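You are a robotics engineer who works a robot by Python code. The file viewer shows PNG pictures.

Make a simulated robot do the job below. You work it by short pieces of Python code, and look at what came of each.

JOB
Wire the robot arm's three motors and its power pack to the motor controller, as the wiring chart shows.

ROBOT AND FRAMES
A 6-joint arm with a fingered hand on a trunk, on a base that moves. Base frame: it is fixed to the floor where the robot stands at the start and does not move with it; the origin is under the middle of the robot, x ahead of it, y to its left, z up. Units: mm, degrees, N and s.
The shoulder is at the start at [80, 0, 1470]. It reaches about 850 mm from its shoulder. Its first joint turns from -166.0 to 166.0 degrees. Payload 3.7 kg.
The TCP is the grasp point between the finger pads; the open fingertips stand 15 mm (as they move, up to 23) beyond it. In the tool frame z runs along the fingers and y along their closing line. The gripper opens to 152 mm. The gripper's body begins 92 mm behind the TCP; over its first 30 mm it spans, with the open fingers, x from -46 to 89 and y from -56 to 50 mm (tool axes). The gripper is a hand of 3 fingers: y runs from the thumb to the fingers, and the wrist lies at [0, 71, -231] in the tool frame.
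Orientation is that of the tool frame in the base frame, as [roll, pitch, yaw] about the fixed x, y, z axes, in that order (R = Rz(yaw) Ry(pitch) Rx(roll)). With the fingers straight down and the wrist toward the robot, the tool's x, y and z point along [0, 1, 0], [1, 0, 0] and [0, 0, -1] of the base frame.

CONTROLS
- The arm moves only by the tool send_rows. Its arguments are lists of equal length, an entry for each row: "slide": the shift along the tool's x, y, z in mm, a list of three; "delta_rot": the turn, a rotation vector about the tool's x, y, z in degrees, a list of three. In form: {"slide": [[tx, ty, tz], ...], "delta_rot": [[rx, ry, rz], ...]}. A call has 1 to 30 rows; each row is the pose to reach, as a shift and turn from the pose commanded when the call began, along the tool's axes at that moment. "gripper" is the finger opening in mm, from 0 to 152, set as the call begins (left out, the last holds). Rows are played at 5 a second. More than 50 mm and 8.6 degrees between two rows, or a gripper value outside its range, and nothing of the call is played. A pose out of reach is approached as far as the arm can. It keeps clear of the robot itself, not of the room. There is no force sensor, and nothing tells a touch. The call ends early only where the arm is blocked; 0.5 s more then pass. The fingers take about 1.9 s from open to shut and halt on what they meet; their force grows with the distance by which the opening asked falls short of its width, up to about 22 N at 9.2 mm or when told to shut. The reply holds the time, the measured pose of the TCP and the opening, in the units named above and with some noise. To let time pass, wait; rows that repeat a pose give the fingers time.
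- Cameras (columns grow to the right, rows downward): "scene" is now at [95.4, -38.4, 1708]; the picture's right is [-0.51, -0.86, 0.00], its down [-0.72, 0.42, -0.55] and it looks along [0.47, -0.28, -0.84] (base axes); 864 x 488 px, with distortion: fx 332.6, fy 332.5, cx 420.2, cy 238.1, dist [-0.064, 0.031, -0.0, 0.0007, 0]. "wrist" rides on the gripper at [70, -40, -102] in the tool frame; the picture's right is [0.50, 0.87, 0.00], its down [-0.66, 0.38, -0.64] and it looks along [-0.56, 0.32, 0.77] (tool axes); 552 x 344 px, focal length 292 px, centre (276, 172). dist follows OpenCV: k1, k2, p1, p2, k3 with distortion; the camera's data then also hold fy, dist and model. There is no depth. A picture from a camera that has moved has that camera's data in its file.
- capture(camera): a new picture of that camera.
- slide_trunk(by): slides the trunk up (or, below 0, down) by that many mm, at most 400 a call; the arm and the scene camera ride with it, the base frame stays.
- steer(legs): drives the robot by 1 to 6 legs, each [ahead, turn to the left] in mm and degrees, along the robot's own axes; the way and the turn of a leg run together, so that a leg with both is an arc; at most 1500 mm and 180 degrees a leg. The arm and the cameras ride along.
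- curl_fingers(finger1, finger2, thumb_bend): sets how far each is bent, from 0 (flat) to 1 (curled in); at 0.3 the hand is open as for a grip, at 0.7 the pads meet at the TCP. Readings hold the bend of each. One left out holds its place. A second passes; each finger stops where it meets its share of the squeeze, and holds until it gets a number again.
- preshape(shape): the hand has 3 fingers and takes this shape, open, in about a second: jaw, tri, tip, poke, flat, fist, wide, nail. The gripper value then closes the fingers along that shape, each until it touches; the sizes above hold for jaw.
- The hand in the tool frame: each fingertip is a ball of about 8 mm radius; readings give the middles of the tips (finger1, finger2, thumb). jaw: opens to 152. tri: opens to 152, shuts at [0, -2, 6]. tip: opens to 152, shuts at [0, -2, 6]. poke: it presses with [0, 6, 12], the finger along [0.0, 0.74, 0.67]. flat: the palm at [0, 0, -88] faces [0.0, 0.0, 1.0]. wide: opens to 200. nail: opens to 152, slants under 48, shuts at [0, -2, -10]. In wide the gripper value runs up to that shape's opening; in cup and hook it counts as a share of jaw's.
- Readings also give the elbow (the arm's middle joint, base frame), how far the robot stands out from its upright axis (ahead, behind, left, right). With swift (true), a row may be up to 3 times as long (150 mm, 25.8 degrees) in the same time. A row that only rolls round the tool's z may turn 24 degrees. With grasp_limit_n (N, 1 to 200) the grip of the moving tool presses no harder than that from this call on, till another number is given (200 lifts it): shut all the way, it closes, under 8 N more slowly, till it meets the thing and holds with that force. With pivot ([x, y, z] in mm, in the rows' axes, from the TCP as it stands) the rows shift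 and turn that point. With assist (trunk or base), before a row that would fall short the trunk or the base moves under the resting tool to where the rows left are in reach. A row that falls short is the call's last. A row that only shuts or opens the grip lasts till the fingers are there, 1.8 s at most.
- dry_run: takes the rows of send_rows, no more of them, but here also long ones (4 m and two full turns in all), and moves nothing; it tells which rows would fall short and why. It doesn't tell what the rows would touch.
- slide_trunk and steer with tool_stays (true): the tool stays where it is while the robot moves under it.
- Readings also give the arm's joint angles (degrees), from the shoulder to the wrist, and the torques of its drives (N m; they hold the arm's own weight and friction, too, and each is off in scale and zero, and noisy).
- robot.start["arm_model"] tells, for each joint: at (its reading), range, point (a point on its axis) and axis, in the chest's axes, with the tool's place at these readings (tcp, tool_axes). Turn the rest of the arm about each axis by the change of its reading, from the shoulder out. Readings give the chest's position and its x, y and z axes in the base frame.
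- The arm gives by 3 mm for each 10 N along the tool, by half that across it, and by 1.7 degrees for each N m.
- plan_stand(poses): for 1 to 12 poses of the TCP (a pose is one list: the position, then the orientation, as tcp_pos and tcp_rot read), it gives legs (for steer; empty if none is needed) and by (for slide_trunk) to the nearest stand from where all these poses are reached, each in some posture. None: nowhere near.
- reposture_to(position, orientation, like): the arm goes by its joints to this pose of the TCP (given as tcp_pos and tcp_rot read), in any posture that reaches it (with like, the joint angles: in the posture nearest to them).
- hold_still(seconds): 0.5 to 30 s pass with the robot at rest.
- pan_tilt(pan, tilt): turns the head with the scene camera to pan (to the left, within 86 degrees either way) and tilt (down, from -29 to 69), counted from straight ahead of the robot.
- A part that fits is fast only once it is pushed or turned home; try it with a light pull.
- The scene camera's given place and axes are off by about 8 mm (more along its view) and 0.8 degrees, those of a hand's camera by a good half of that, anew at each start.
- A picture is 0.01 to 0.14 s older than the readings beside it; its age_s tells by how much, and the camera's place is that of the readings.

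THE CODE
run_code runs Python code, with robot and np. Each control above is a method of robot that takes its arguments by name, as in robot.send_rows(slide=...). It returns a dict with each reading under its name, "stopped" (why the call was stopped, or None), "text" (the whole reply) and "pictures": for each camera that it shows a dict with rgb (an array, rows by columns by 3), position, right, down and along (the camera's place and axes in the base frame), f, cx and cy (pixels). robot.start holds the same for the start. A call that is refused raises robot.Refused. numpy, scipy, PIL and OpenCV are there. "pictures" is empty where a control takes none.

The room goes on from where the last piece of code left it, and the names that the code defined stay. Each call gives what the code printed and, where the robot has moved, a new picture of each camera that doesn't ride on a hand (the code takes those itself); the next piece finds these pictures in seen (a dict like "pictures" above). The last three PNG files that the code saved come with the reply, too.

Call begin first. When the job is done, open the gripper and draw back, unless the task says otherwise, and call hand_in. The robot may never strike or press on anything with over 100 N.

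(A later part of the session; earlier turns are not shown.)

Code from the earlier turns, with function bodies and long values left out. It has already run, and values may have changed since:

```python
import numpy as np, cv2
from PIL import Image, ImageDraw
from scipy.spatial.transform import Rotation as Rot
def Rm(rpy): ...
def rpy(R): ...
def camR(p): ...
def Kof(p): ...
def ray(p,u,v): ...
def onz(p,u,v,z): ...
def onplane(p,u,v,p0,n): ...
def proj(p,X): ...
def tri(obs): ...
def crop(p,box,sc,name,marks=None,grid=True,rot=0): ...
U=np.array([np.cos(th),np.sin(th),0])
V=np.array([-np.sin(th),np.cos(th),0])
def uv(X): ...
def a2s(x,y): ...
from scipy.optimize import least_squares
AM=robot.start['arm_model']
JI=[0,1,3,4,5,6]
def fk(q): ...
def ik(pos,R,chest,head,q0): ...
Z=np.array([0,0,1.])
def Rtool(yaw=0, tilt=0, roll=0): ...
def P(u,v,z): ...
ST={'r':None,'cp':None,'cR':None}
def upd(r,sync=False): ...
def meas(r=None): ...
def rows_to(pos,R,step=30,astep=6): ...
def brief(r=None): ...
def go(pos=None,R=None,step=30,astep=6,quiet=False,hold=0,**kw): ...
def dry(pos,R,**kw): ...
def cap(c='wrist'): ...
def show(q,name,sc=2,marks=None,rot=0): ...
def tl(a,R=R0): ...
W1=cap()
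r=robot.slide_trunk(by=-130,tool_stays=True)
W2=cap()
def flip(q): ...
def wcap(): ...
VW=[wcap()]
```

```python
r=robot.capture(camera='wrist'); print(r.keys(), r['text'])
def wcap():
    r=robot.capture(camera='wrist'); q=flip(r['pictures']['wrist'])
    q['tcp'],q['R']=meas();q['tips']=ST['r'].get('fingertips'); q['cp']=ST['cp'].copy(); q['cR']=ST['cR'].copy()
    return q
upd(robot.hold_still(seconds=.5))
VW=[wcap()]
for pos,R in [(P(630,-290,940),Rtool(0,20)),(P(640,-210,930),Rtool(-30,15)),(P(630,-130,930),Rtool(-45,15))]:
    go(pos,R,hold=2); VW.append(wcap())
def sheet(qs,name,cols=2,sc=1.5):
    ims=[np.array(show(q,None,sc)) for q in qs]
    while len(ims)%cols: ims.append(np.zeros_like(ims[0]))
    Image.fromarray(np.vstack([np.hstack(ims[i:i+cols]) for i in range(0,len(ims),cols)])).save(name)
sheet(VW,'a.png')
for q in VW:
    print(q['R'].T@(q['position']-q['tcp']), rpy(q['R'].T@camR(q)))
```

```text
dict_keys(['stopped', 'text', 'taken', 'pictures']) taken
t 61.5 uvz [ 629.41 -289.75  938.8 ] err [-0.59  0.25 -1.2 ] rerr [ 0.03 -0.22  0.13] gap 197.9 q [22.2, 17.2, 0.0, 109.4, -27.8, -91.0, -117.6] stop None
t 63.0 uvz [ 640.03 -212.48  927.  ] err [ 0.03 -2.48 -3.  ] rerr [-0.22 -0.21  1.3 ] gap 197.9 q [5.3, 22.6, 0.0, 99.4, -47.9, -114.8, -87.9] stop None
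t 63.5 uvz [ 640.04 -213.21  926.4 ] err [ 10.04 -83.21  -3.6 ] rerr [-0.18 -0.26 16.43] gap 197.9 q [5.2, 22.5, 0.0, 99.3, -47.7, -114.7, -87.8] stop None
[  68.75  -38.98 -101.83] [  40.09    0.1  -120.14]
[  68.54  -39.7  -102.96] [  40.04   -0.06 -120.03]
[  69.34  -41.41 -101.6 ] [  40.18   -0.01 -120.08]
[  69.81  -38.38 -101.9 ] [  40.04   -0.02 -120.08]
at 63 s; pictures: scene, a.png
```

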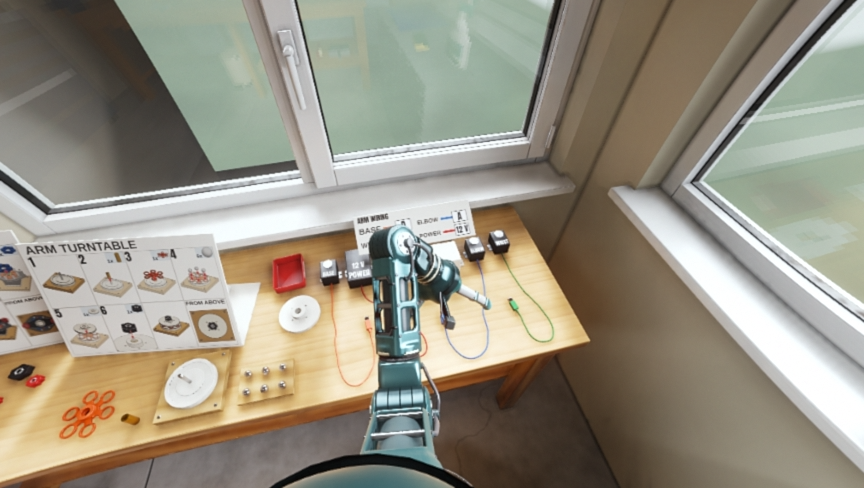

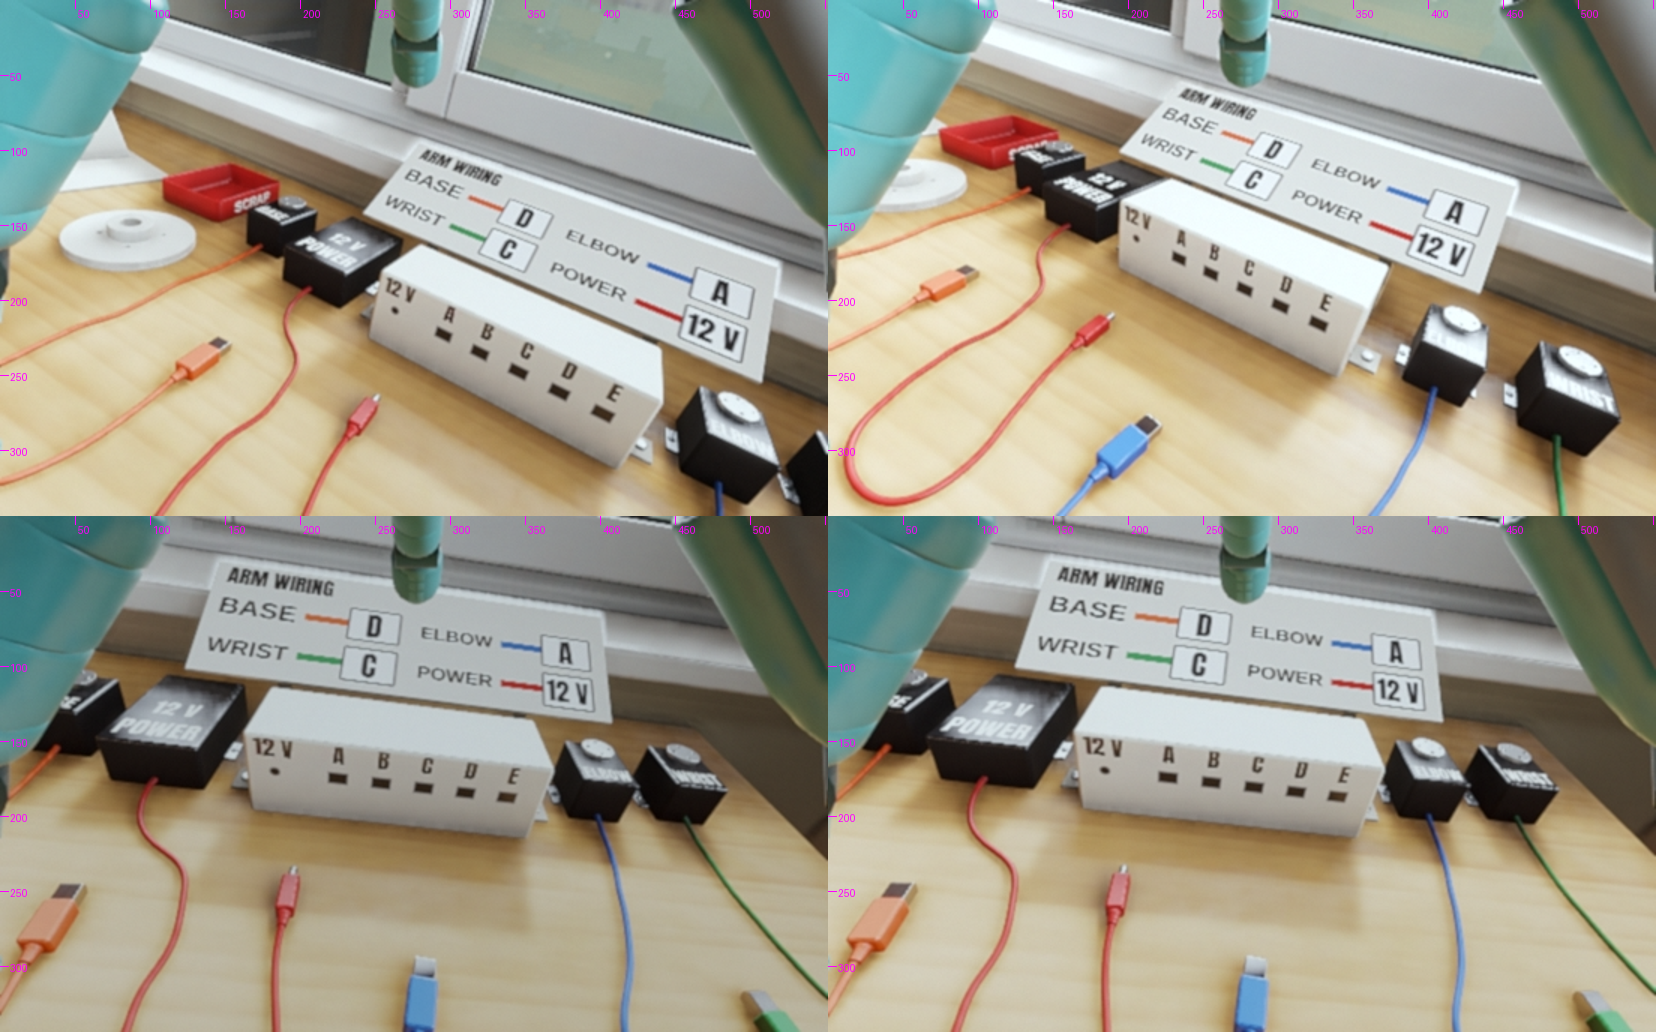

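```python
print(ST['r']['text']); print(ST['r'].keys())
upd(ST['r'],True)
def blob(q,u,v,rad=7):
    g=q['rgb'].astype(float).mean(2); 
    for it in range(2):
        x0,y0=int(round(u))-rad-2,int(round(v))-rad+1
        w=g[y0:y0+2*rad-1,x0:x0+2*rad+5]
        bg=np.percentile(w,80); lo=w.min()
        m=(w<(bg+lo)/2).astype(np.uint8); n,lab=cv2.connectedComponents(m)
        ys,xs=np.mgrid[:w.shape[0],:w.shape[1]]
        k=min(range(1,n),key=lambda k:np.hypot(xs[lab==k].mean()+x0-u,ys[lab==k].mean()+y0-v))
        mm=cv2.dilate((lab==k).astype(np.uint8),np.ones((3,3),np.uint8))
        wt=np.clip((bg-w)/(bg-lo),0,.8)*mm
        u,v=(wt*xs).sum()/wt.sum()+x0,(wt*ys).sum()/wt.sum()+y0
    return u,v
g0=[(394,310),(443,333),(480,352),(518,371),(559,392),(602,413)]
g1=[(1136,238),(1179,258),(1211,273),(1244,289),(1280,306),(1318,323)]
g2=[(275,771),(337,778),(381,783),(423,787),(465,792),(507,797)]
OB=[[blob(VW[0],x/1.5,y/1.5) for x,y in g0],[blob(VW[1],(x-828)/1.5,y/1.5) for x,y in g1],[blob(VW[2],x/1.5,(y-516)/1.5) for x,y in g2]]
SK=[]
for j in range(6):
    X,e=tri([(VW[i],*OB[i][j]) for i in range(3)]); print(uv(X),e); SK.append(X)
SK=np.array(SK)
X,e=tri([(VW[0],617/1.5,466/1.5),(VW[1],(1341-828)/1.5,376/1.5),(VW[2],528/1.5,(837-516)/1.5)]);print('br',uv(X),e)
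X,e=tri([(VW[0],662/1.5,400/1.5),(VW[1],(1358-828)/1.5,311/1.5),(VW[2],550/1.5,(767-516)/1.5)]);print('tr',uv(X),e)
```

```text
time_s: 63.5
tcp_pos: [551.1, -389.1, 926.4]
tcp_rot: [179.9, 15.3, 134.6]
finger_gap: 197.9
shape: wide
bend: [0.08, 0.09, 0.04]
fingertips: [[95.1, 56.8, -8.7], [-93.5, 55.0, -9.6], [0.0, -108.5, -11.1]]
joint angles: [5.2, 22.5, 0.0, 99.3, -47.7, -114.7, -87.8]
joint torques: [0.2, 15.56, -0.08, 3.39, -0.35, 0.32, 0.07]
elbow: [338.6, -193.1, 1040.8]
out of reach, approached as far as the arm can: row 1 (row 1: joint 5 at its end (1 is at the shoulder); short by 24.0 mm and 5.0 degrees)
joints allow a turn about the tool's z of: [0.0, -90.0]
trunk travel left (down, up): [-700.0, 140.0]
robot x, y, heading: [118.8, -100.0, -19.8]
stands out: [622.0, 268.0, 304.0, 304.0]
chest position: [117.5, -97.6, 1342.7]
chest axes: [[0.9409, -0.3388, 0.0], [0.3388, 0.9409, -0.0001], [0.0001, 0.0001, 1.0]]
head pan, tilt: [-10.0, 50.0]
dict_keys(['stopped', 'text', 'time_s', 'tcp_pos', 'tcp_rot', 'finger_gap', 'shape', 'bend', 'fingertips', 'joint angles', 'joint torques', 'elbow', 'out of reach, approached as far as the arm can', "joints allow a turn about the tool's z of", 'trunk travel left (down, up)', 'robot x, y, heading', 'stands out', 'chest position', 'chest axes', 'head pan, tilt', 'pictures'])
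[ 778.27 -130.88  820.03] [[0.3, -0.0], [-0.2, 0.3], [-0.2, -0.3]]
[ 778.7  -173.61  819.63] [[0.3, 0.0], [-0.2, 0.4], [-0.2, -0.4]]
[ 778.91 -203.47  819.42] [[0.3, 0.1], [-0.2, 0.3], [-0.2, -0.4]]
[ 779.52 -233.38  819.01] [[0.3, 0.1], [-0.3, 0.4], [-0.2, -0.5]]
[ 779.77 -263.35  818.78] [[0.3, 0.2], [-0.3, 0.4], [-0.1, -0.5]]
[ 780.22 -293.39  818.39] [[0.3, 0.3], [-0.3, 0.4], [-0.1, -0.6]]
br [ 784.56 -320.99  779.14] [[1.6, 1.7], [-0.9, 0.4], [-1.0, -1.5]]
tr [ 776.93 -316.27  848.03] [[-2.0, 1.1], [1.3, -2.5], [0.8, 1.2]]
at 63 s; pictures: none, as the robot has not moved
```

```python
def go(pos=None,R=None,step=30,astep=6,quiet=False,hold=0,**kw):
    pos=ST['cp'] if pos is None else np.array(pos,float); R=ST['cR'] if R is None else R
    s,d=rows_to(pos,R,step,astep)
    for i in range(hold):
        if len(s)<30: s.append(s[-1]);d.append(d[-1])
    r=robot.send_rows(slide=s,delta_rot=d,**kw)
    ST['cp']=pos.copy();ST['cR']=R.copy();ST['r']=r
    odd=[k for k in r if 'reach' in k or 'block' in k or 'short' in k]
    ST['bad']=bool(r['stopped'] or odd)
    if not quiet or ST['bad']: brief(r)
    if ST['bad']:
        print('!! STOPPED',r['stopped'],[(k,r[k]) for k in odd]); upd(r,True)
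    return r
def chk(pos,R,q0=None):
    r=ST['r']; q,e=ik(pos,R,np.array(r['chest position']),r['robot x, y, heading'][2],r['joint angles'] if q0 is None else q0)
    mar=min(min(q[i]-AM['range'][i][0],AM['range'][i][1]-q[i]) for i in JI)
    return q,e,mar
cand=[(P(660,-260,910),Rtool(-25,20)),(P(690,-300,910),Rtool(10,15)),(P(700,-350,920),Rtool(25,20)),(P(680,-250,940),Rtool(0,5)),(P(700,-230,960),Rtool(0,10,20)),
      (P(660,-150,900),Rtool(-30,30)),(P(660,-180,900),Rtool(-20,35,-20)),(P(640,-230,900),Rtool(0,35,15)),(P(690,-200,900),Rtool(0,15)),(P(690,-120,910),Rtool(-15,22))]
for pos,R in cand:
    q,e,m=chk(pos,R); low=min((pos+R@np.array(t))[2] for t in ST['r']['fingertips']); print(uv(pos),q,round(e,1),round(m,1),low)
```

```text
[ 660. -260.  910.] [  10.98   22.04    0.     94.84  -44.1  -101.87  -87.08] 0.0 13.1 885.6492101705663
[ 690. -300.  910.] [  20.99   26.59    0.     88.54  -25.32  -80.81 -122.23] 0.0 34.2 893.7898634994651
[ 700. -350.  920.] [  31.08   30.23    0.     83.03   -6.46  -69.75 -141.92] 0.0 30.1 895.6492101705663
[ 680. -250.  940.] [  11.77   31.74    0.     87.85  -37.91 -100.27 -116.49] 0.0 14.7 940.3783827380959
[ 700. -230.  960.] [  19.02   36.79    0.     84.76  -16.34 -105.69 -113.58] 0.0 9.3 933.1629384693863
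[ 660. -150.  900.] [  -7.95   15.26    0.     99.3   -52.11 -108.98  -64.49] 0.0 6.0 859.9844210129246
[ 660. -180.  900.] [-11.21  11.49   0.    94.41 -69.05 -95.81 -69.38] 0.0 19.2 836.0125654010201
[ 640. -230.  900.] [  24.12    6.82    0.    111.35  -12.16  -80.54 -102.25] 0.0 34.5 868.8962396789353
[ 690. -200.  900.] [   6.12   22.64    0.     92.95  -37.16  -92.94 -103.29] 0.0 22.1 883.7898634994651
[ 690. -120.  910.] [  -7.84   21.21    0.     95.53  -46.87 -105.87  -80.05] 0.0 9.1 882.4414125008778
at 63 s; pictures: none, as the robot has not moved
```

```python
VW=VW[:3]
for pos,R in cand:
    go(pos,R,hold=2)
    if ST['bad']: break
    VW.append(wcap())
sheet(VW[3:],'a.png',cols=3,sc=1)
```

```text
t 64.4 uvz [ 659.96 -258.07  908.8 ] err [-0.04  1.93 -1.2 ] rerr [-0.06 -0.21 -0.27] gap 197.9 q [10.9, 21.7, 0.0, 95.2, -44.0, -102.0, -86.8] stop None
t 66.2 uvz [ 689.51 -298.87  912.1 ] err [-0.49  1.13  2.1 ] rerr [ 0.01  0.1  -0.2 ] gap 197.9 q [20.7, 26.5, 0.0, 89.2, -25.5, -81.3, -122.2] stop None
t 67.3 uvz [ 699.99 -350.54  923.3 ] err [-0.01 -0.54  3.3 ] rerr [ 0.03 -0.2  -0.4 ] gap 197.9 q [31.0, 30.3, 0.0, 83.5, -6.7, -70.3, -141.4] stop None
t 69.2 uvz [ 679.68 -245.53  942.6 ] err [-0.32  4.47  2.6 ] rerr [-0.28 -0.23 -0.22] gap 197.9 q [11.3, 31.5, 0.0, 88.9, -38.2, -101.0, -116.4] stop None
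t 70.4 uvz [ 698.69 -228.93  962.6 ] err [-1.31  1.07  2.6 ] rerr [-0.12 -0.07 -0.36] gap 197.9 q [18.8, 36.6, 0.0, 85.8, -16.6, -106.4, -113.2] stop None
t 72.5 uvz [ 660.21 -148.2   902.  ] err [0.21 1.8  2.  ] rerr [-0.21 -0.07 -0.15] gap 197.9 q [-8.3, 15.3, 0.0, 99.5, -52.4, -109.4, -64.3] stop None
t 73.9 uvz [ 659.49 -177.98  901.3 ] err [-0.51  2.02  1.3 ] rerr [-0.07  0.15  0.06] gap 197.9 q [-11.6, 11.5, 0.0, 94.7, -69.2, -96.2, -69.6] stop None
t 76.0 uvz [ 639.75 -227.81  901.1 ] err [-0.25  2.19  1.1 ] rerr [ 0.02 -0.3  -0.22] gap 197.9 q [23.8, 6.5, 0.0, 112.1, -12.3, -80.9, -101.9] stop None
t 77.8 uvz [ 690.86 -198.49  901.7 ] err [0.86 1.51 1.7 ] rerr [-0.06 -0.19 -0.3 ] gap 197.9 q [5.7, 22.5, 0.0, 93.5, -37.4, -93.3, -102.9] stop None
t 79.1 uvz [ 689.66 -119.46  910.  ] err [-0.34  0.54  0.  ] rerr [-0.18 -0.12 -0.14] gap 197.9 q [-8.1, 21.2, 0.0, 95.7, -47.2, -106.1, -79.8] stop None
at 79 s; pictures: scene, a.png
```

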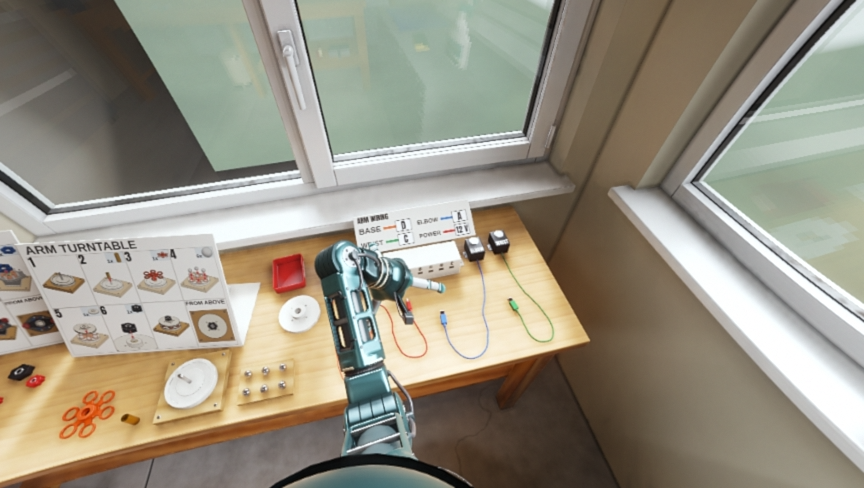

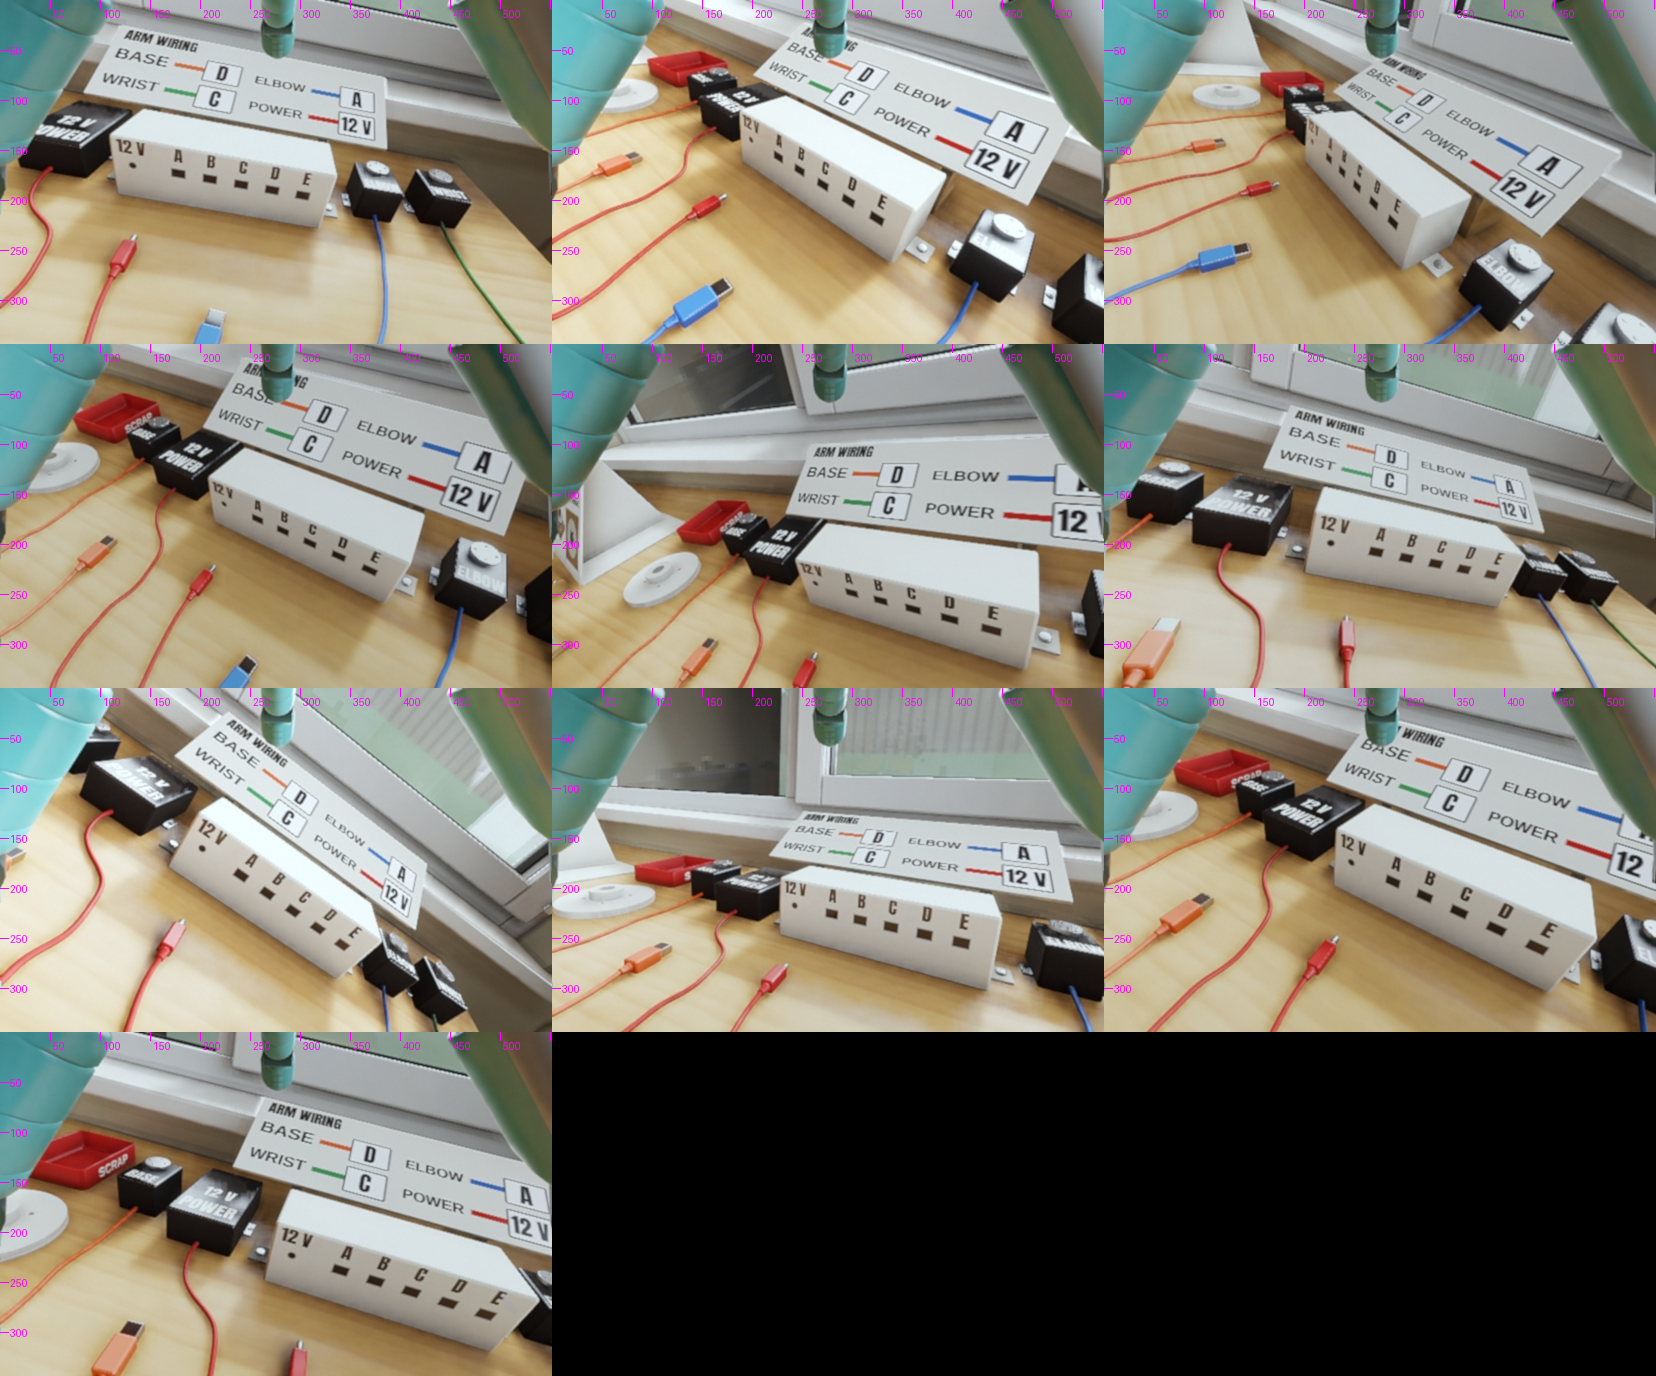

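```python
def sh(i,x,y): # sheet coords -> view
    return (VW[3+i],x-552*(i%3),y-344*(i//3))
CH=[]
for pts in [[(0,222,74),(3,325,414),(5,1391,456)],[(0,214,100),(3,312,444),(5,1389,481)],[(0,357,100),(3,482,461),(5,1510,485)]]:
    X,e=tri([sh(*t) for t in pts]); print(uv(X),e); CH.append(X)
CH=np.array(CH)
def rect(q,o,ex,ey,w,h,res,color=False):
    xs=(np.arange(int(w/res))-(int(w/res)-1)/2)*res; ys=(np.arange(int(h/res))-(int(h/res)-1)/2)*res
    G=o+xs[None,:,None]*ex+ys[:,None,None]*ey
    c=(G-q['position'])@camR(q)
    mx=(q['f']*c[...,0]/c[...,2]+q['cx']).astype(np.float32);my=(q.get('fy',q['f'])*c[...,1]/c[...,2]+q['cy']).astype(np.float32)
    src=q['rgb'].astype(np.float32)
    if not color: src=src.mean(2)
    out=cv2.remap(src,mx,my,cv2.INTER_CUBIC,borderMode=cv2.BORDER_CONSTANT)
    ok=(mx>0).all() and (mx<551).all() and (my>0).all() and (my<343).all()
    return out,ok
ex_c=CH[2]-CH[0];ex_c/=np.linalg.norm(ex_c); n_c=np.cross(ex_c,CH[1]-CH[0]);n_c/=np.linalg.norm(n_c);ey_c=np.cross(n_c,ex_c)
ex_f=SK[5]-SK[0];ex_f/=np.linalg.norm(ex_f); ey_f=-Z
ims=[rect(q,SK.mean(0),ex_f,ey_f,240,90,.5,True)[0] for q in VW]+[rect(VW[3],(CH[1]+CH[2])/2-ex_c*30,ex_c,ey_c,240*1.5,135,.75,True)[0]]
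Image.fromarray(np.clip(np.vstack([np.hstack(ims[i:i+2]) for i in range(0,14,2)]),0,255).astype(np.uint8)).save('a.png')
```

```text
[ 907.49 -183.16  884.53] [[0.9, -0.8], [-0.7, 0.3], [-0.4, 0.5]]
[ 876.27 -183.58  861.68] [[2.2, -0.3], [-1.5, 0.2], [-0.7, -0.0]]
[ 902.81 -347.48  885.94] [[0.1, -1.6], [0.1, 0.9], [-0.3, 0.8]]
at 79 s; pictures: a.png
```

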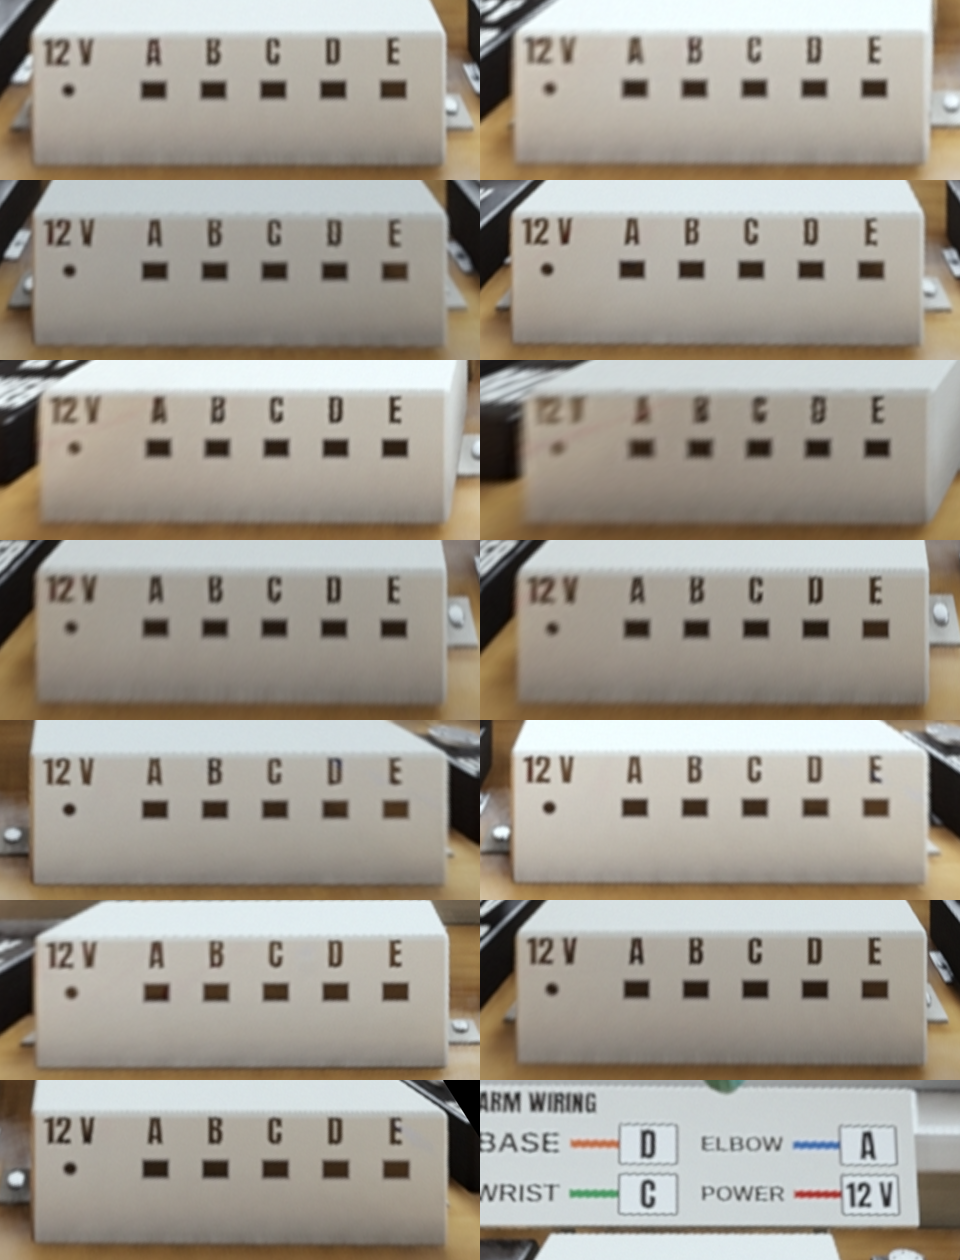

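```python
def match(q,tpl,o,ex,ey,res,sr=7):
    h,w=tpl.shape
    img,ok=rect(q,o,ex,ey,w*res+2*sr,h*res+2*sr,res)
    if not ok: return None
    m=cv2.matchTemplate(img,tpl,cv2.TM_CCOEFF_NORMED); _,sc,_,(x,y)=cv2.minMaxLoc(m)
    if x in(0,m.shape[1]-1) or y in (0,m.shape[0]-1): return None
    dx=.5*(m[y,x-1]-m[y,x+1])/(m[y,x-1]-2*m[y,x]+m[y,x+1]);dy=.5*(m[y-1,x]-m[y+1,x])/(m[y-1,x]-2*m[y,x]+m[y+1,x])
    X=o+ex*(x+dx-(m.shape[1]-1)/2)*res+ey*(y+dy-(m.shape[0]-1)/2)*res
    return proj(q,X)[0],sc,X
ref=VW[2]
FE=[]
for j in range(6):
    X=onplane(ref,*OB[2][j],SK[j],U)
    FE.append((X,ex_f,ey_f,20,14)); 
for j in range(6):
    FE.append((FE[j][0]+Z*19,ex_f,ey_f,20 if j else 28,16))
for dx,dy,w,h in [(0,0,30,30),(0,39,30,30),(165,0,30,30),(165,39,44,30),(-90,0,70,26),(-90,39,70,26),(70,0,70,26),(70,39,70,26)]:
    FE.append((CH[0]+ex_c*dx+ey_c*dy,ex_c,ey_c,w,h))
TPL=[rect(ref,o,ex,ey,w,h,.5)[0] for o,ex,ey,w,h in FE]
obs=[]
for i,q in enumerate(VW):
    for j,(o,ex,ey,w,h) in enumerate(FE):
        m=match(q,TPL[j],o,ex,ey,.5,8)
        if m and m[1]>.8: obs.append((i,j,*m[0]))
obs=np.array(obs);print(len(obs),np.bincount(obs[:,0].astype(int)),np.bincount(obs[:,1].astype(int)))
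Rn=Rot.from_matrix(np.array([q['R'].T@camR(q) for q in VW])).mean().as_matrix(); tn=np.mean([q['R'].T@(q['position']-q['tcp']) for q in VW],0);print(tn,rpy(Rn))
def ba(mode,sp=.5,sr=.08,freef=True):
    nV=len(VW);nF=len(FE);I=obs[:,0].astype(int);J=obs[:,1].astype(int)
    if mode=='cam': B=[(q['position'],camR(q)) for q in VW]
    else: B=[(q['tcp']+q['R']@tn,q['R']@Rn) for q in VW]
    Bp=np.array([b[0] for b in B]);BR=np.array([b[1] for b in B])
    def f(x):
        dt,dr,df,k1=x[:3],x[3:6],x[6],x[7]; X=x[8:8+3*nF].reshape(-1,3); D=x[8+3*nF:].reshape(-1,6)
        Rc=Rot.from_rotvec(np.radians(D[:,3:])).as_matrix()@BR@Rot.from_rotvec(np.radians(dr)).as_matrix(); pc=Bp+BR@dt+D[:,:3]
        c=np.einsum('nij,ni->nj',Rc[I],X[J]-pc[I]); n=c[:,:2]/c[:,2:]; n=n*(1+k1*.01*(n**2).sum(1,keepdims=True))
        e=(n*(292.1+df)+[275.5,171.5]-obs[:,2:])/.15
        return np.r_[e.ravel(),(D[:,:3]/sp).ravel(),(D[:,3:]/sr).ravel(),dt/5,dr/.5,df/(3 if freef else .001),k1/(2 if freef else .001)]
    x0=np.r_[np.zeros(8),np.array([t[0] for t in FE]).ravel(),np.zeros(6*nV)]
    s=least_squares(f,x0,loss='soft_l1',f_scale=2)
    x=s.x;D=x[8+3*nF:].reshape(-1,6)
    print(mode,'cost',s.cost,'cal',x[:8],'px',np.sqrt(np.mean((s.fun[:2*len(obs)]*.15)**2)),'D',D.std(0))
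    cov=np.linalg.inv(s.jac.T@s.jac);print('sd',np.sqrt(np.diag(cov))[:11])
    return x,x[8:8+3*nF].reshape(-1,3),D
for mode in('tcp','cam'):
    for ff in (True,False):
        x,X,D=ba(mode,freef=ff)
print(np.array([uv(t) for t in X]));print(D)
```

```text
251 [20 20 20 20 19 20 19 18 20 20 20 17 18] [13 13 13 13 13 13 13 13 13 13 13 13 13 13 10 10 10 13 13 13]
[  69.29  -40.22 -102.22] [  40.1    -0.02 -120.04]
tcp cost 29.873188987380786 cal [-0.75 -0.13  1.    0.24  0.27 -0.11 -0.2  -0.07] px 0.030451597285871358 D [0.58 0.32 0.42 0.04 0.05 0.04]
sd [0.72 0.81 1.02 0.08 0.11 0.09 0.69 0.16 0.66 0.65 0.85]
tcp cost 29.987616559995406 cal [-0.77 -0.14  0.98  0.24  0.28 -0.11 -0.   -0.  ] px 0.030536325033764838 D [0.58 0.32 0.43 0.04 0.05 0.04]
sd [0.72 0.81 0.97 0.08 0.1  0.09 0.   0.   0.66 0.63 0.85]
cam cost 29.281187551008365 cal [-2.75  0.82  0.72  0.26  0.27 -0.03  0.19  0.03] px 0.03084692347019416 D [0.41 0.52 0.49 0.03 0.04 0.03]
sd [0.74 0.8  1.1  0.08 0.11 0.09 0.7  0.16 0.68 0.67 0.82]
cam cost 29.31962982726021 cal [-2.76  0.82  0.78  0.25  0.27 -0.03  0.    0.  ] px 0.030804261711530053 D [0.41 0.52 0.49 0.03 0.04 0.03]
sd [0.73 0.8  1.06 0.08 0.1  0.09 0.   0.   0.68 0.64 0.82]
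[[ 780.29 -129.24  818.86]
 [ 780.27 -172.17  818.68]
 [ 780.25 -202.14  818.6 ]
 [ 780.36 -232.13  818.51]
 [ 780.35 -262.1   818.44]
 [ 780.36 -292.11  818.35]
 [ 780.71 -129.01  837.58]
 [ 780.64 -172.07  837.48]
 [ 780.66 -202.11  837.43]
 [ 780.66 -232.11  837.3 ]
 [ 780.67 -262.14  837.17]
 [ 780.67 -292.15  837.15]
 [ 908.72 -181.83  884.93]
 [ 873.93 -181.28  863.16]
 [ 909.13 -349.29  884.93]
 [ 874.07 -347.13  862.77]
 [ 908.44  -92.66  884.9 ]
 [ 873.92  -93.    863.3 ]
 [ 909.01 -252.23  884.9 ]
 [ 874.02 -250.99  862.95]]
[[ 0.   -0.71 -0.16  0.04 -0.02 -0.04]
 [ 0.73 -0.2  -0.86 -0.01  0.06 -0.02]
 [ 0.04  0.22  0.55  0.02  0.03 -0.02]
 [-0.88 -1.5   0.45 -0.01  0.06  0.04]
 [-0.45 -0.09  0.53  0.    0.02 -0.03]
 [ 0.24  0.44  0.23  0.02 -0.02  0.01]
 [-0.47 -0.27  0.01 -0.02 -0.05 -0.04]
 [ 0.41  0.03 -0.52  0.04  0.01 -0.01]
 [ 0.1   0.43 -0.29  0.03  0.02 -0.02]
 [ 0.28  0.17 -0.84  0.02 -0.02  0.01]
 [-0.06  0.32  0.47 -0.05 -0.06  0.02]
 [-0.26  0.19  0.47 -0.02 -0.06  0.01]
 [ 0.2   0.26 -0.26 -0.03  0.02  0.07]]
at 79 s; pictures: none, as the robot has not moved
```

```python
xt,Xt,Dt=ba('tcp',freef=False); xc,Xc,Dc=ba('cam',freef=False)
print(np.array([uv(t) for t in Xt[:6]]))
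CAMt=tn+Rn@xt[:3]; CAMR=Rn@Rot.from_rotvec(np.radians(xt[3:6])).as_matrix(); print(CAMt)
FX=(Xt+Xc)/2
def fix(q):
    q=dict(q)
    if 'raw' not in q: q['raw']=(q['position'],camR(q))
    p1=q['tcp']+q['R']@CAMt;R1=q['R']@CAMR
    p2=q['raw'][0]+q['raw'][1]@xc[:3];R2=q['raw'][1]@Rot.from_rotvec(np.radians(xc[3:6])).as_matrix()
    setpose(q,(p1+p2)/2,Rot.from_matrix([R1,R2]).mean().as_matrix()); q['dp']=p1-p2
    return q
def setpose(q,p,R): q['position']=p;q['right'],q['down'],q['along']=R.T
def loc(q,verbose=False,sp=.5,sr=.06,thr=.85,sr_=4):
    q=fix(q); o=[]
    for j,(X0,ex,ey,w,h) in enumerate(FE):
        m=match(q,TPL[j],FX[j],ex,ey,.5,sr_)
        if m and m[1]>thr: o.append((j,*m[0]))
    q['nf']=len(o)
    if len(o)<2: return q
    o=np.array(o);J=o[:,0].astype(int);p0=q['position'];R0=camR(q)
    def f(x):
        R=Rot.from_rotvec(np.radians(x[3:])).as_matrix()@R0;c=(FX[J]-p0-x[:3])@R
        return np.r_[((c[:,:2]/c[:,2:]*292.1+[275.5,171.5]-o[:,1:])/.12).ravel(),x[:3]/sp,x[3:]/sr]
    s=least_squares(f,np.zeros(6),loss='soft_l1',f_scale=2)
    setpose(q,p0+s.x[:3],Rot.from_rotvec(np.radians(s.x[3:])).as_matrix()@R0)
    if verbose: print('loc n',len(o),'d',s.x,'rms',np.sqrt(np.mean(s.fun[:-6]**2))*.12)
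    return q
VL=[loc(q,True) for q in VW]
TZ=781
Image.fromarray(np.clip(np.vstack([rect(VL[i],P(660,-140,TZ+8),-V,-U,300,140,.25,True)[0] for i in (1,6)]),0,255).astype(np.uint8)).save('a.png')
PB=[]
go(P(630,-230,900),Rtool(0,5),gripper=200)
for pos,R in [(P(625,-235,850),Rtool(0,0)),(P(630,-235,850),Rtool(45,0)),(P(610,-240,850),Rtool(-25,10))]:
    q,e,m=chk(pos,R);print(q,e,m)
    if m>2:
        go(pos,R,hold=2);PB.append(loc(wcap(),True))
sheet(PB,'b.png')
```

```text
tcp cost 29.987616559995406 cal [-0.77 -0.14  0.98  0.24  0.28 -0.11 -0.   -0.  ] px 0.030536325033764838 D [0.58 0.32 0.43 0.04 0.05 0.04]
sd [0.72 0.81 0.97 0.08 0.1  0.09 0.   0.   0.66 0.63 0.85]
cam cost 29.31962982726021 cal [-2.76  0.82  0.78  0.25  0.27 -0.03  0.    0.  ] px 0.030804261711530053 D [0.41 0.52 0.49 0.03 0.04 0.03]
sd [0.73 0.8  1.06 0.08 0.1  0.09 0.   0.   0.68 0.64 0.82]
[[ 781.34 -131.02  820.03]
 [ 781.3  -173.91  819.94]
 [ 781.26 -203.85  819.93]
 [ 781.35 -233.8   819.9 ]
 [ 781.33 -263.71  819.9 ]
 [ 781.32 -293.65  819.87]]
[  69.03  -39.18 -101.56]
loc n 20 d [ 0.41 -0.53 -0.23 -0.01 -0.02  0.01] rms 0.025518668206700082
loc n 20 d [ 0.97 -0.1  -0.58  0.    0.06 -0.01] rms 0.023274563252839872
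loc n 20 d [-0.03 -0.17  0.52  0.    0.02  0.01] rms 0.03260717029641814
loc n 20 d [-0.93 -0.91  0.47  0.03  0.02  0.05] rms 0.0362834110625085
loc n 19 d [-0.36  0.02  0.18 -0.02  0.01  0.03] rms 0.02239998266315212
loc n 19 d [ 0.21  0.06 -0.07  0.02  0.02 -0.01] rms 0.04748507262041766
loc n 19 d [-0.49 -0.61  0.2   0.04 -0.03 -0.02] rms 0.03699571121671038
loc n 18 d [ 0.35  0.11 -0.4   0.04 -0.02 -0.04] rms 0.03143853802913371
loc n 20 d [-0.12  0.31 -0.48  0.03  0.03 -0.  ] rms 0.027439446549889904
loc n 20 d [ 0.2   0.16 -0.61  0.03 -0.04 -0.  ] rms 0.02888756928915177
loc n 20 d [-0.32  0.26  0.5  -0.03  0.01  0.03] rms 0.029888113638929237
loc n 17 d [-0.57  0.3   0.22 -0.03 -0.07  0.01] rms 0.03134944396577022
loc n 19 d [ 0.19  0.18  0.31 -0.02 -0.02  0.05] rms 0.02779478421468373
t 80.4 uvz [ 630.46 -227.49  901.6 ] err [0.46 2.51 1.6 ] rerr [-0.09 -0.29  0.1 ] gap 197.9 q [10.4, 20.6, 0.0, 98.2, -38.2, -100.1, -114.9] stop None
[  10.92   21.18    0.     85.9   -38.74  -94.44 -111.47] 3.1564032202723833e-13 20.56389716821768
t 81.3 uvz [ 626.05 -233.31  852.4 ] err [1.05 1.69 2.4 ] rerr [-0.   0.  -0.1] gap 197.9 q [10.6, 21.4, 0.0, 86.1, -38.9, -95.0, -111.3] stop None
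loc n 10 d [ 0.83 -0.17 -0.08  0.01 -0.02 -0.02] rms 0.028220746431383156
[  15.67   14.94    0.     95.49  -17.24  -74.2  -154.41] 4.1565416150301975e-13 17.59144375674228
t 83.4 uvz [ 630.16 -233.43  851.4 ] err [0.16 1.57 1.4 ] rerr [ 0.27 -0.08  0.1 ] gap 197.9 q [15.5, 15.0, 0.0, 95.7, -17.1, -74.4, -154.3] stop None
loc n 7 d [ 0.92 -0.48  0.37 -0.06 -0.02 -0.02] rms 0.07233738484931997
[  10.98   17.35    0.     91.11  -42.43 -103.39  -87.51] 3.3454540745977886e-13 11.609841613580429
t 86.3 uvz [ 609.59 -239.32  851.  ] err [-0.41  0.68  1.  ] rerr [ 0.02 -0.42 -0.35] gap 197.9 q [10.9, 17.2, 0.0, 91.6, -42.3, -103.7, -87.1] stop None
loc n 13 d [ 0.66  0.7   0.4   0.04 -0.04  0.02] rms 0.046122534565816824
at 86 s; pictures: scene, a.png, b.png
```

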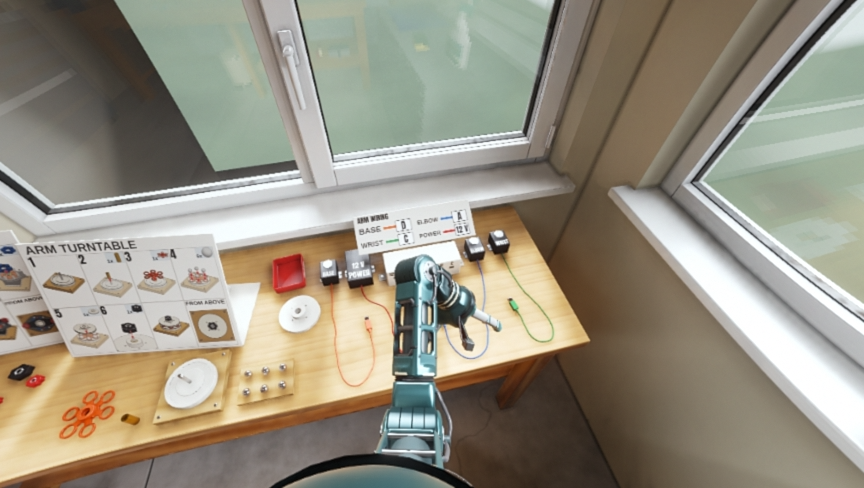

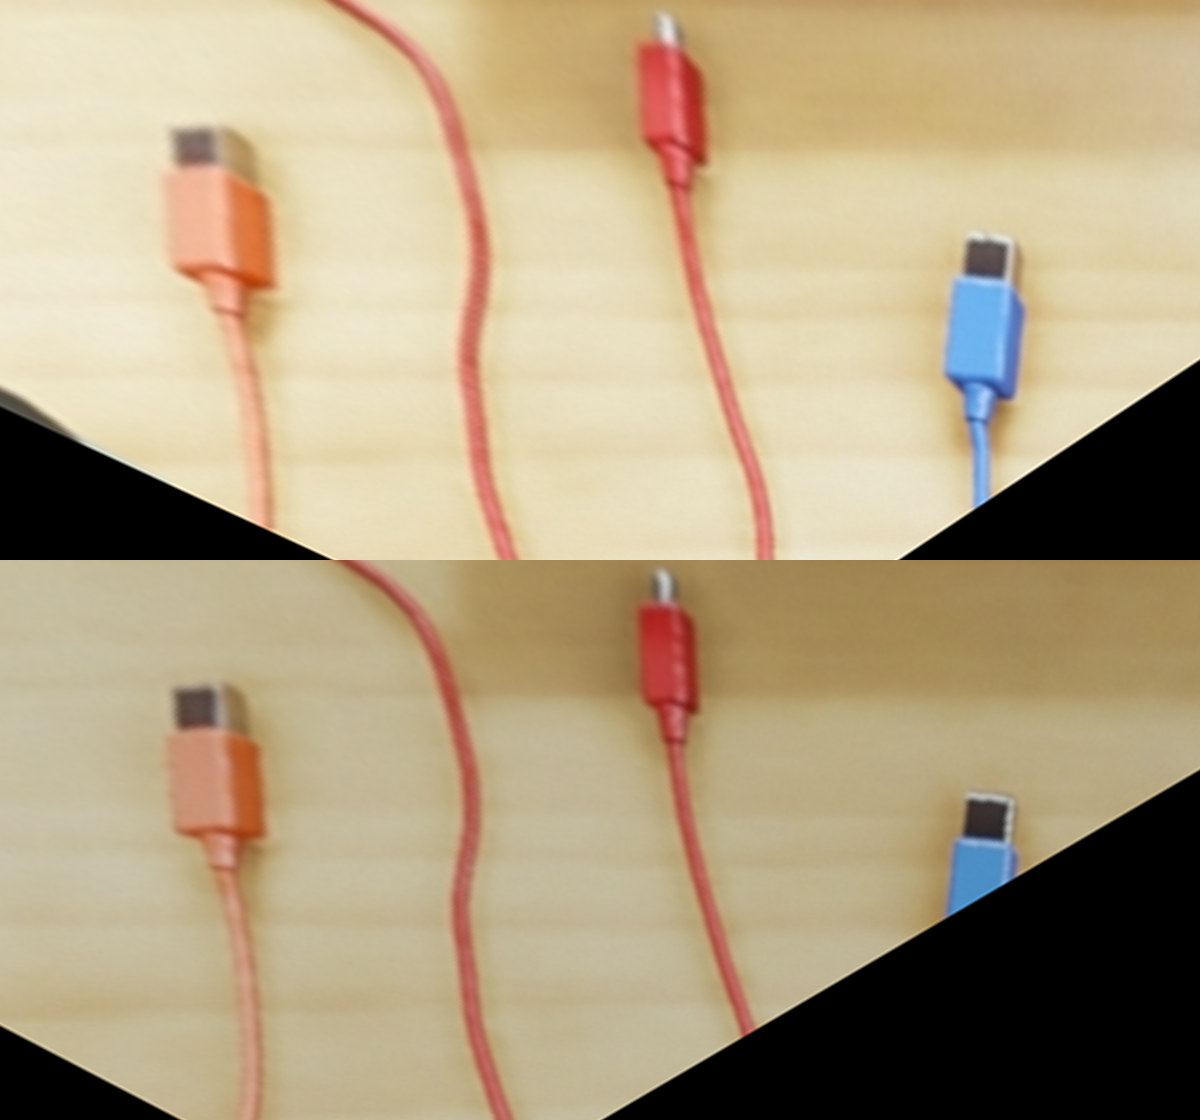

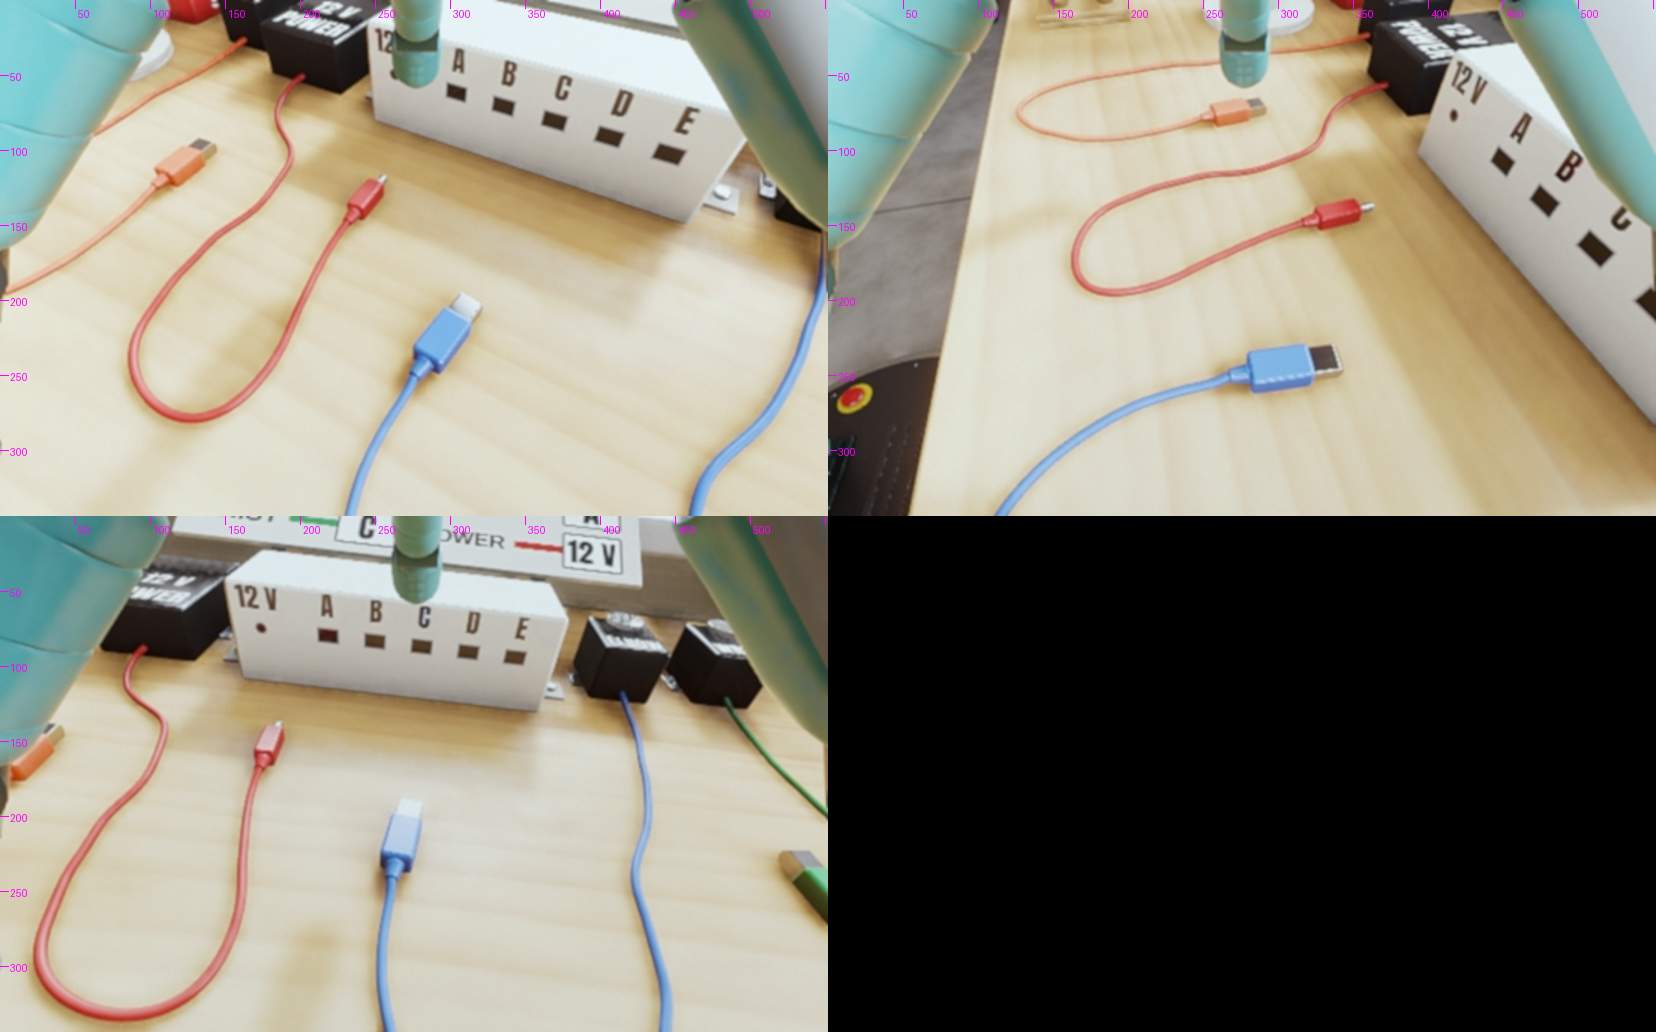

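```python
a=crop(PB[0],(260,185,340,265),8,None);b=crop(PB[1],(262,205,352,285),8,None);c=crop(PB[2],(230,178,310,258),8,None)
Image.fromarray(np.hstack([np.array(t) for t in(a,b,c)])).save('a.png')
a=crop(PB[0],(215,105,275,165),10,None);b=crop(PB[1],(308,112,372,172),10,None);c=crop(PB[2],(150,128,210,188),10,None)
Image.fromarray(np.hstack([np.array(t) for t in(a,b,c)])).save('b.png')
crop(PB[0],(240,10,480,150),6,'c.png')
```

```text
at 86 s; pictures: a.png, b.png, c.png
```

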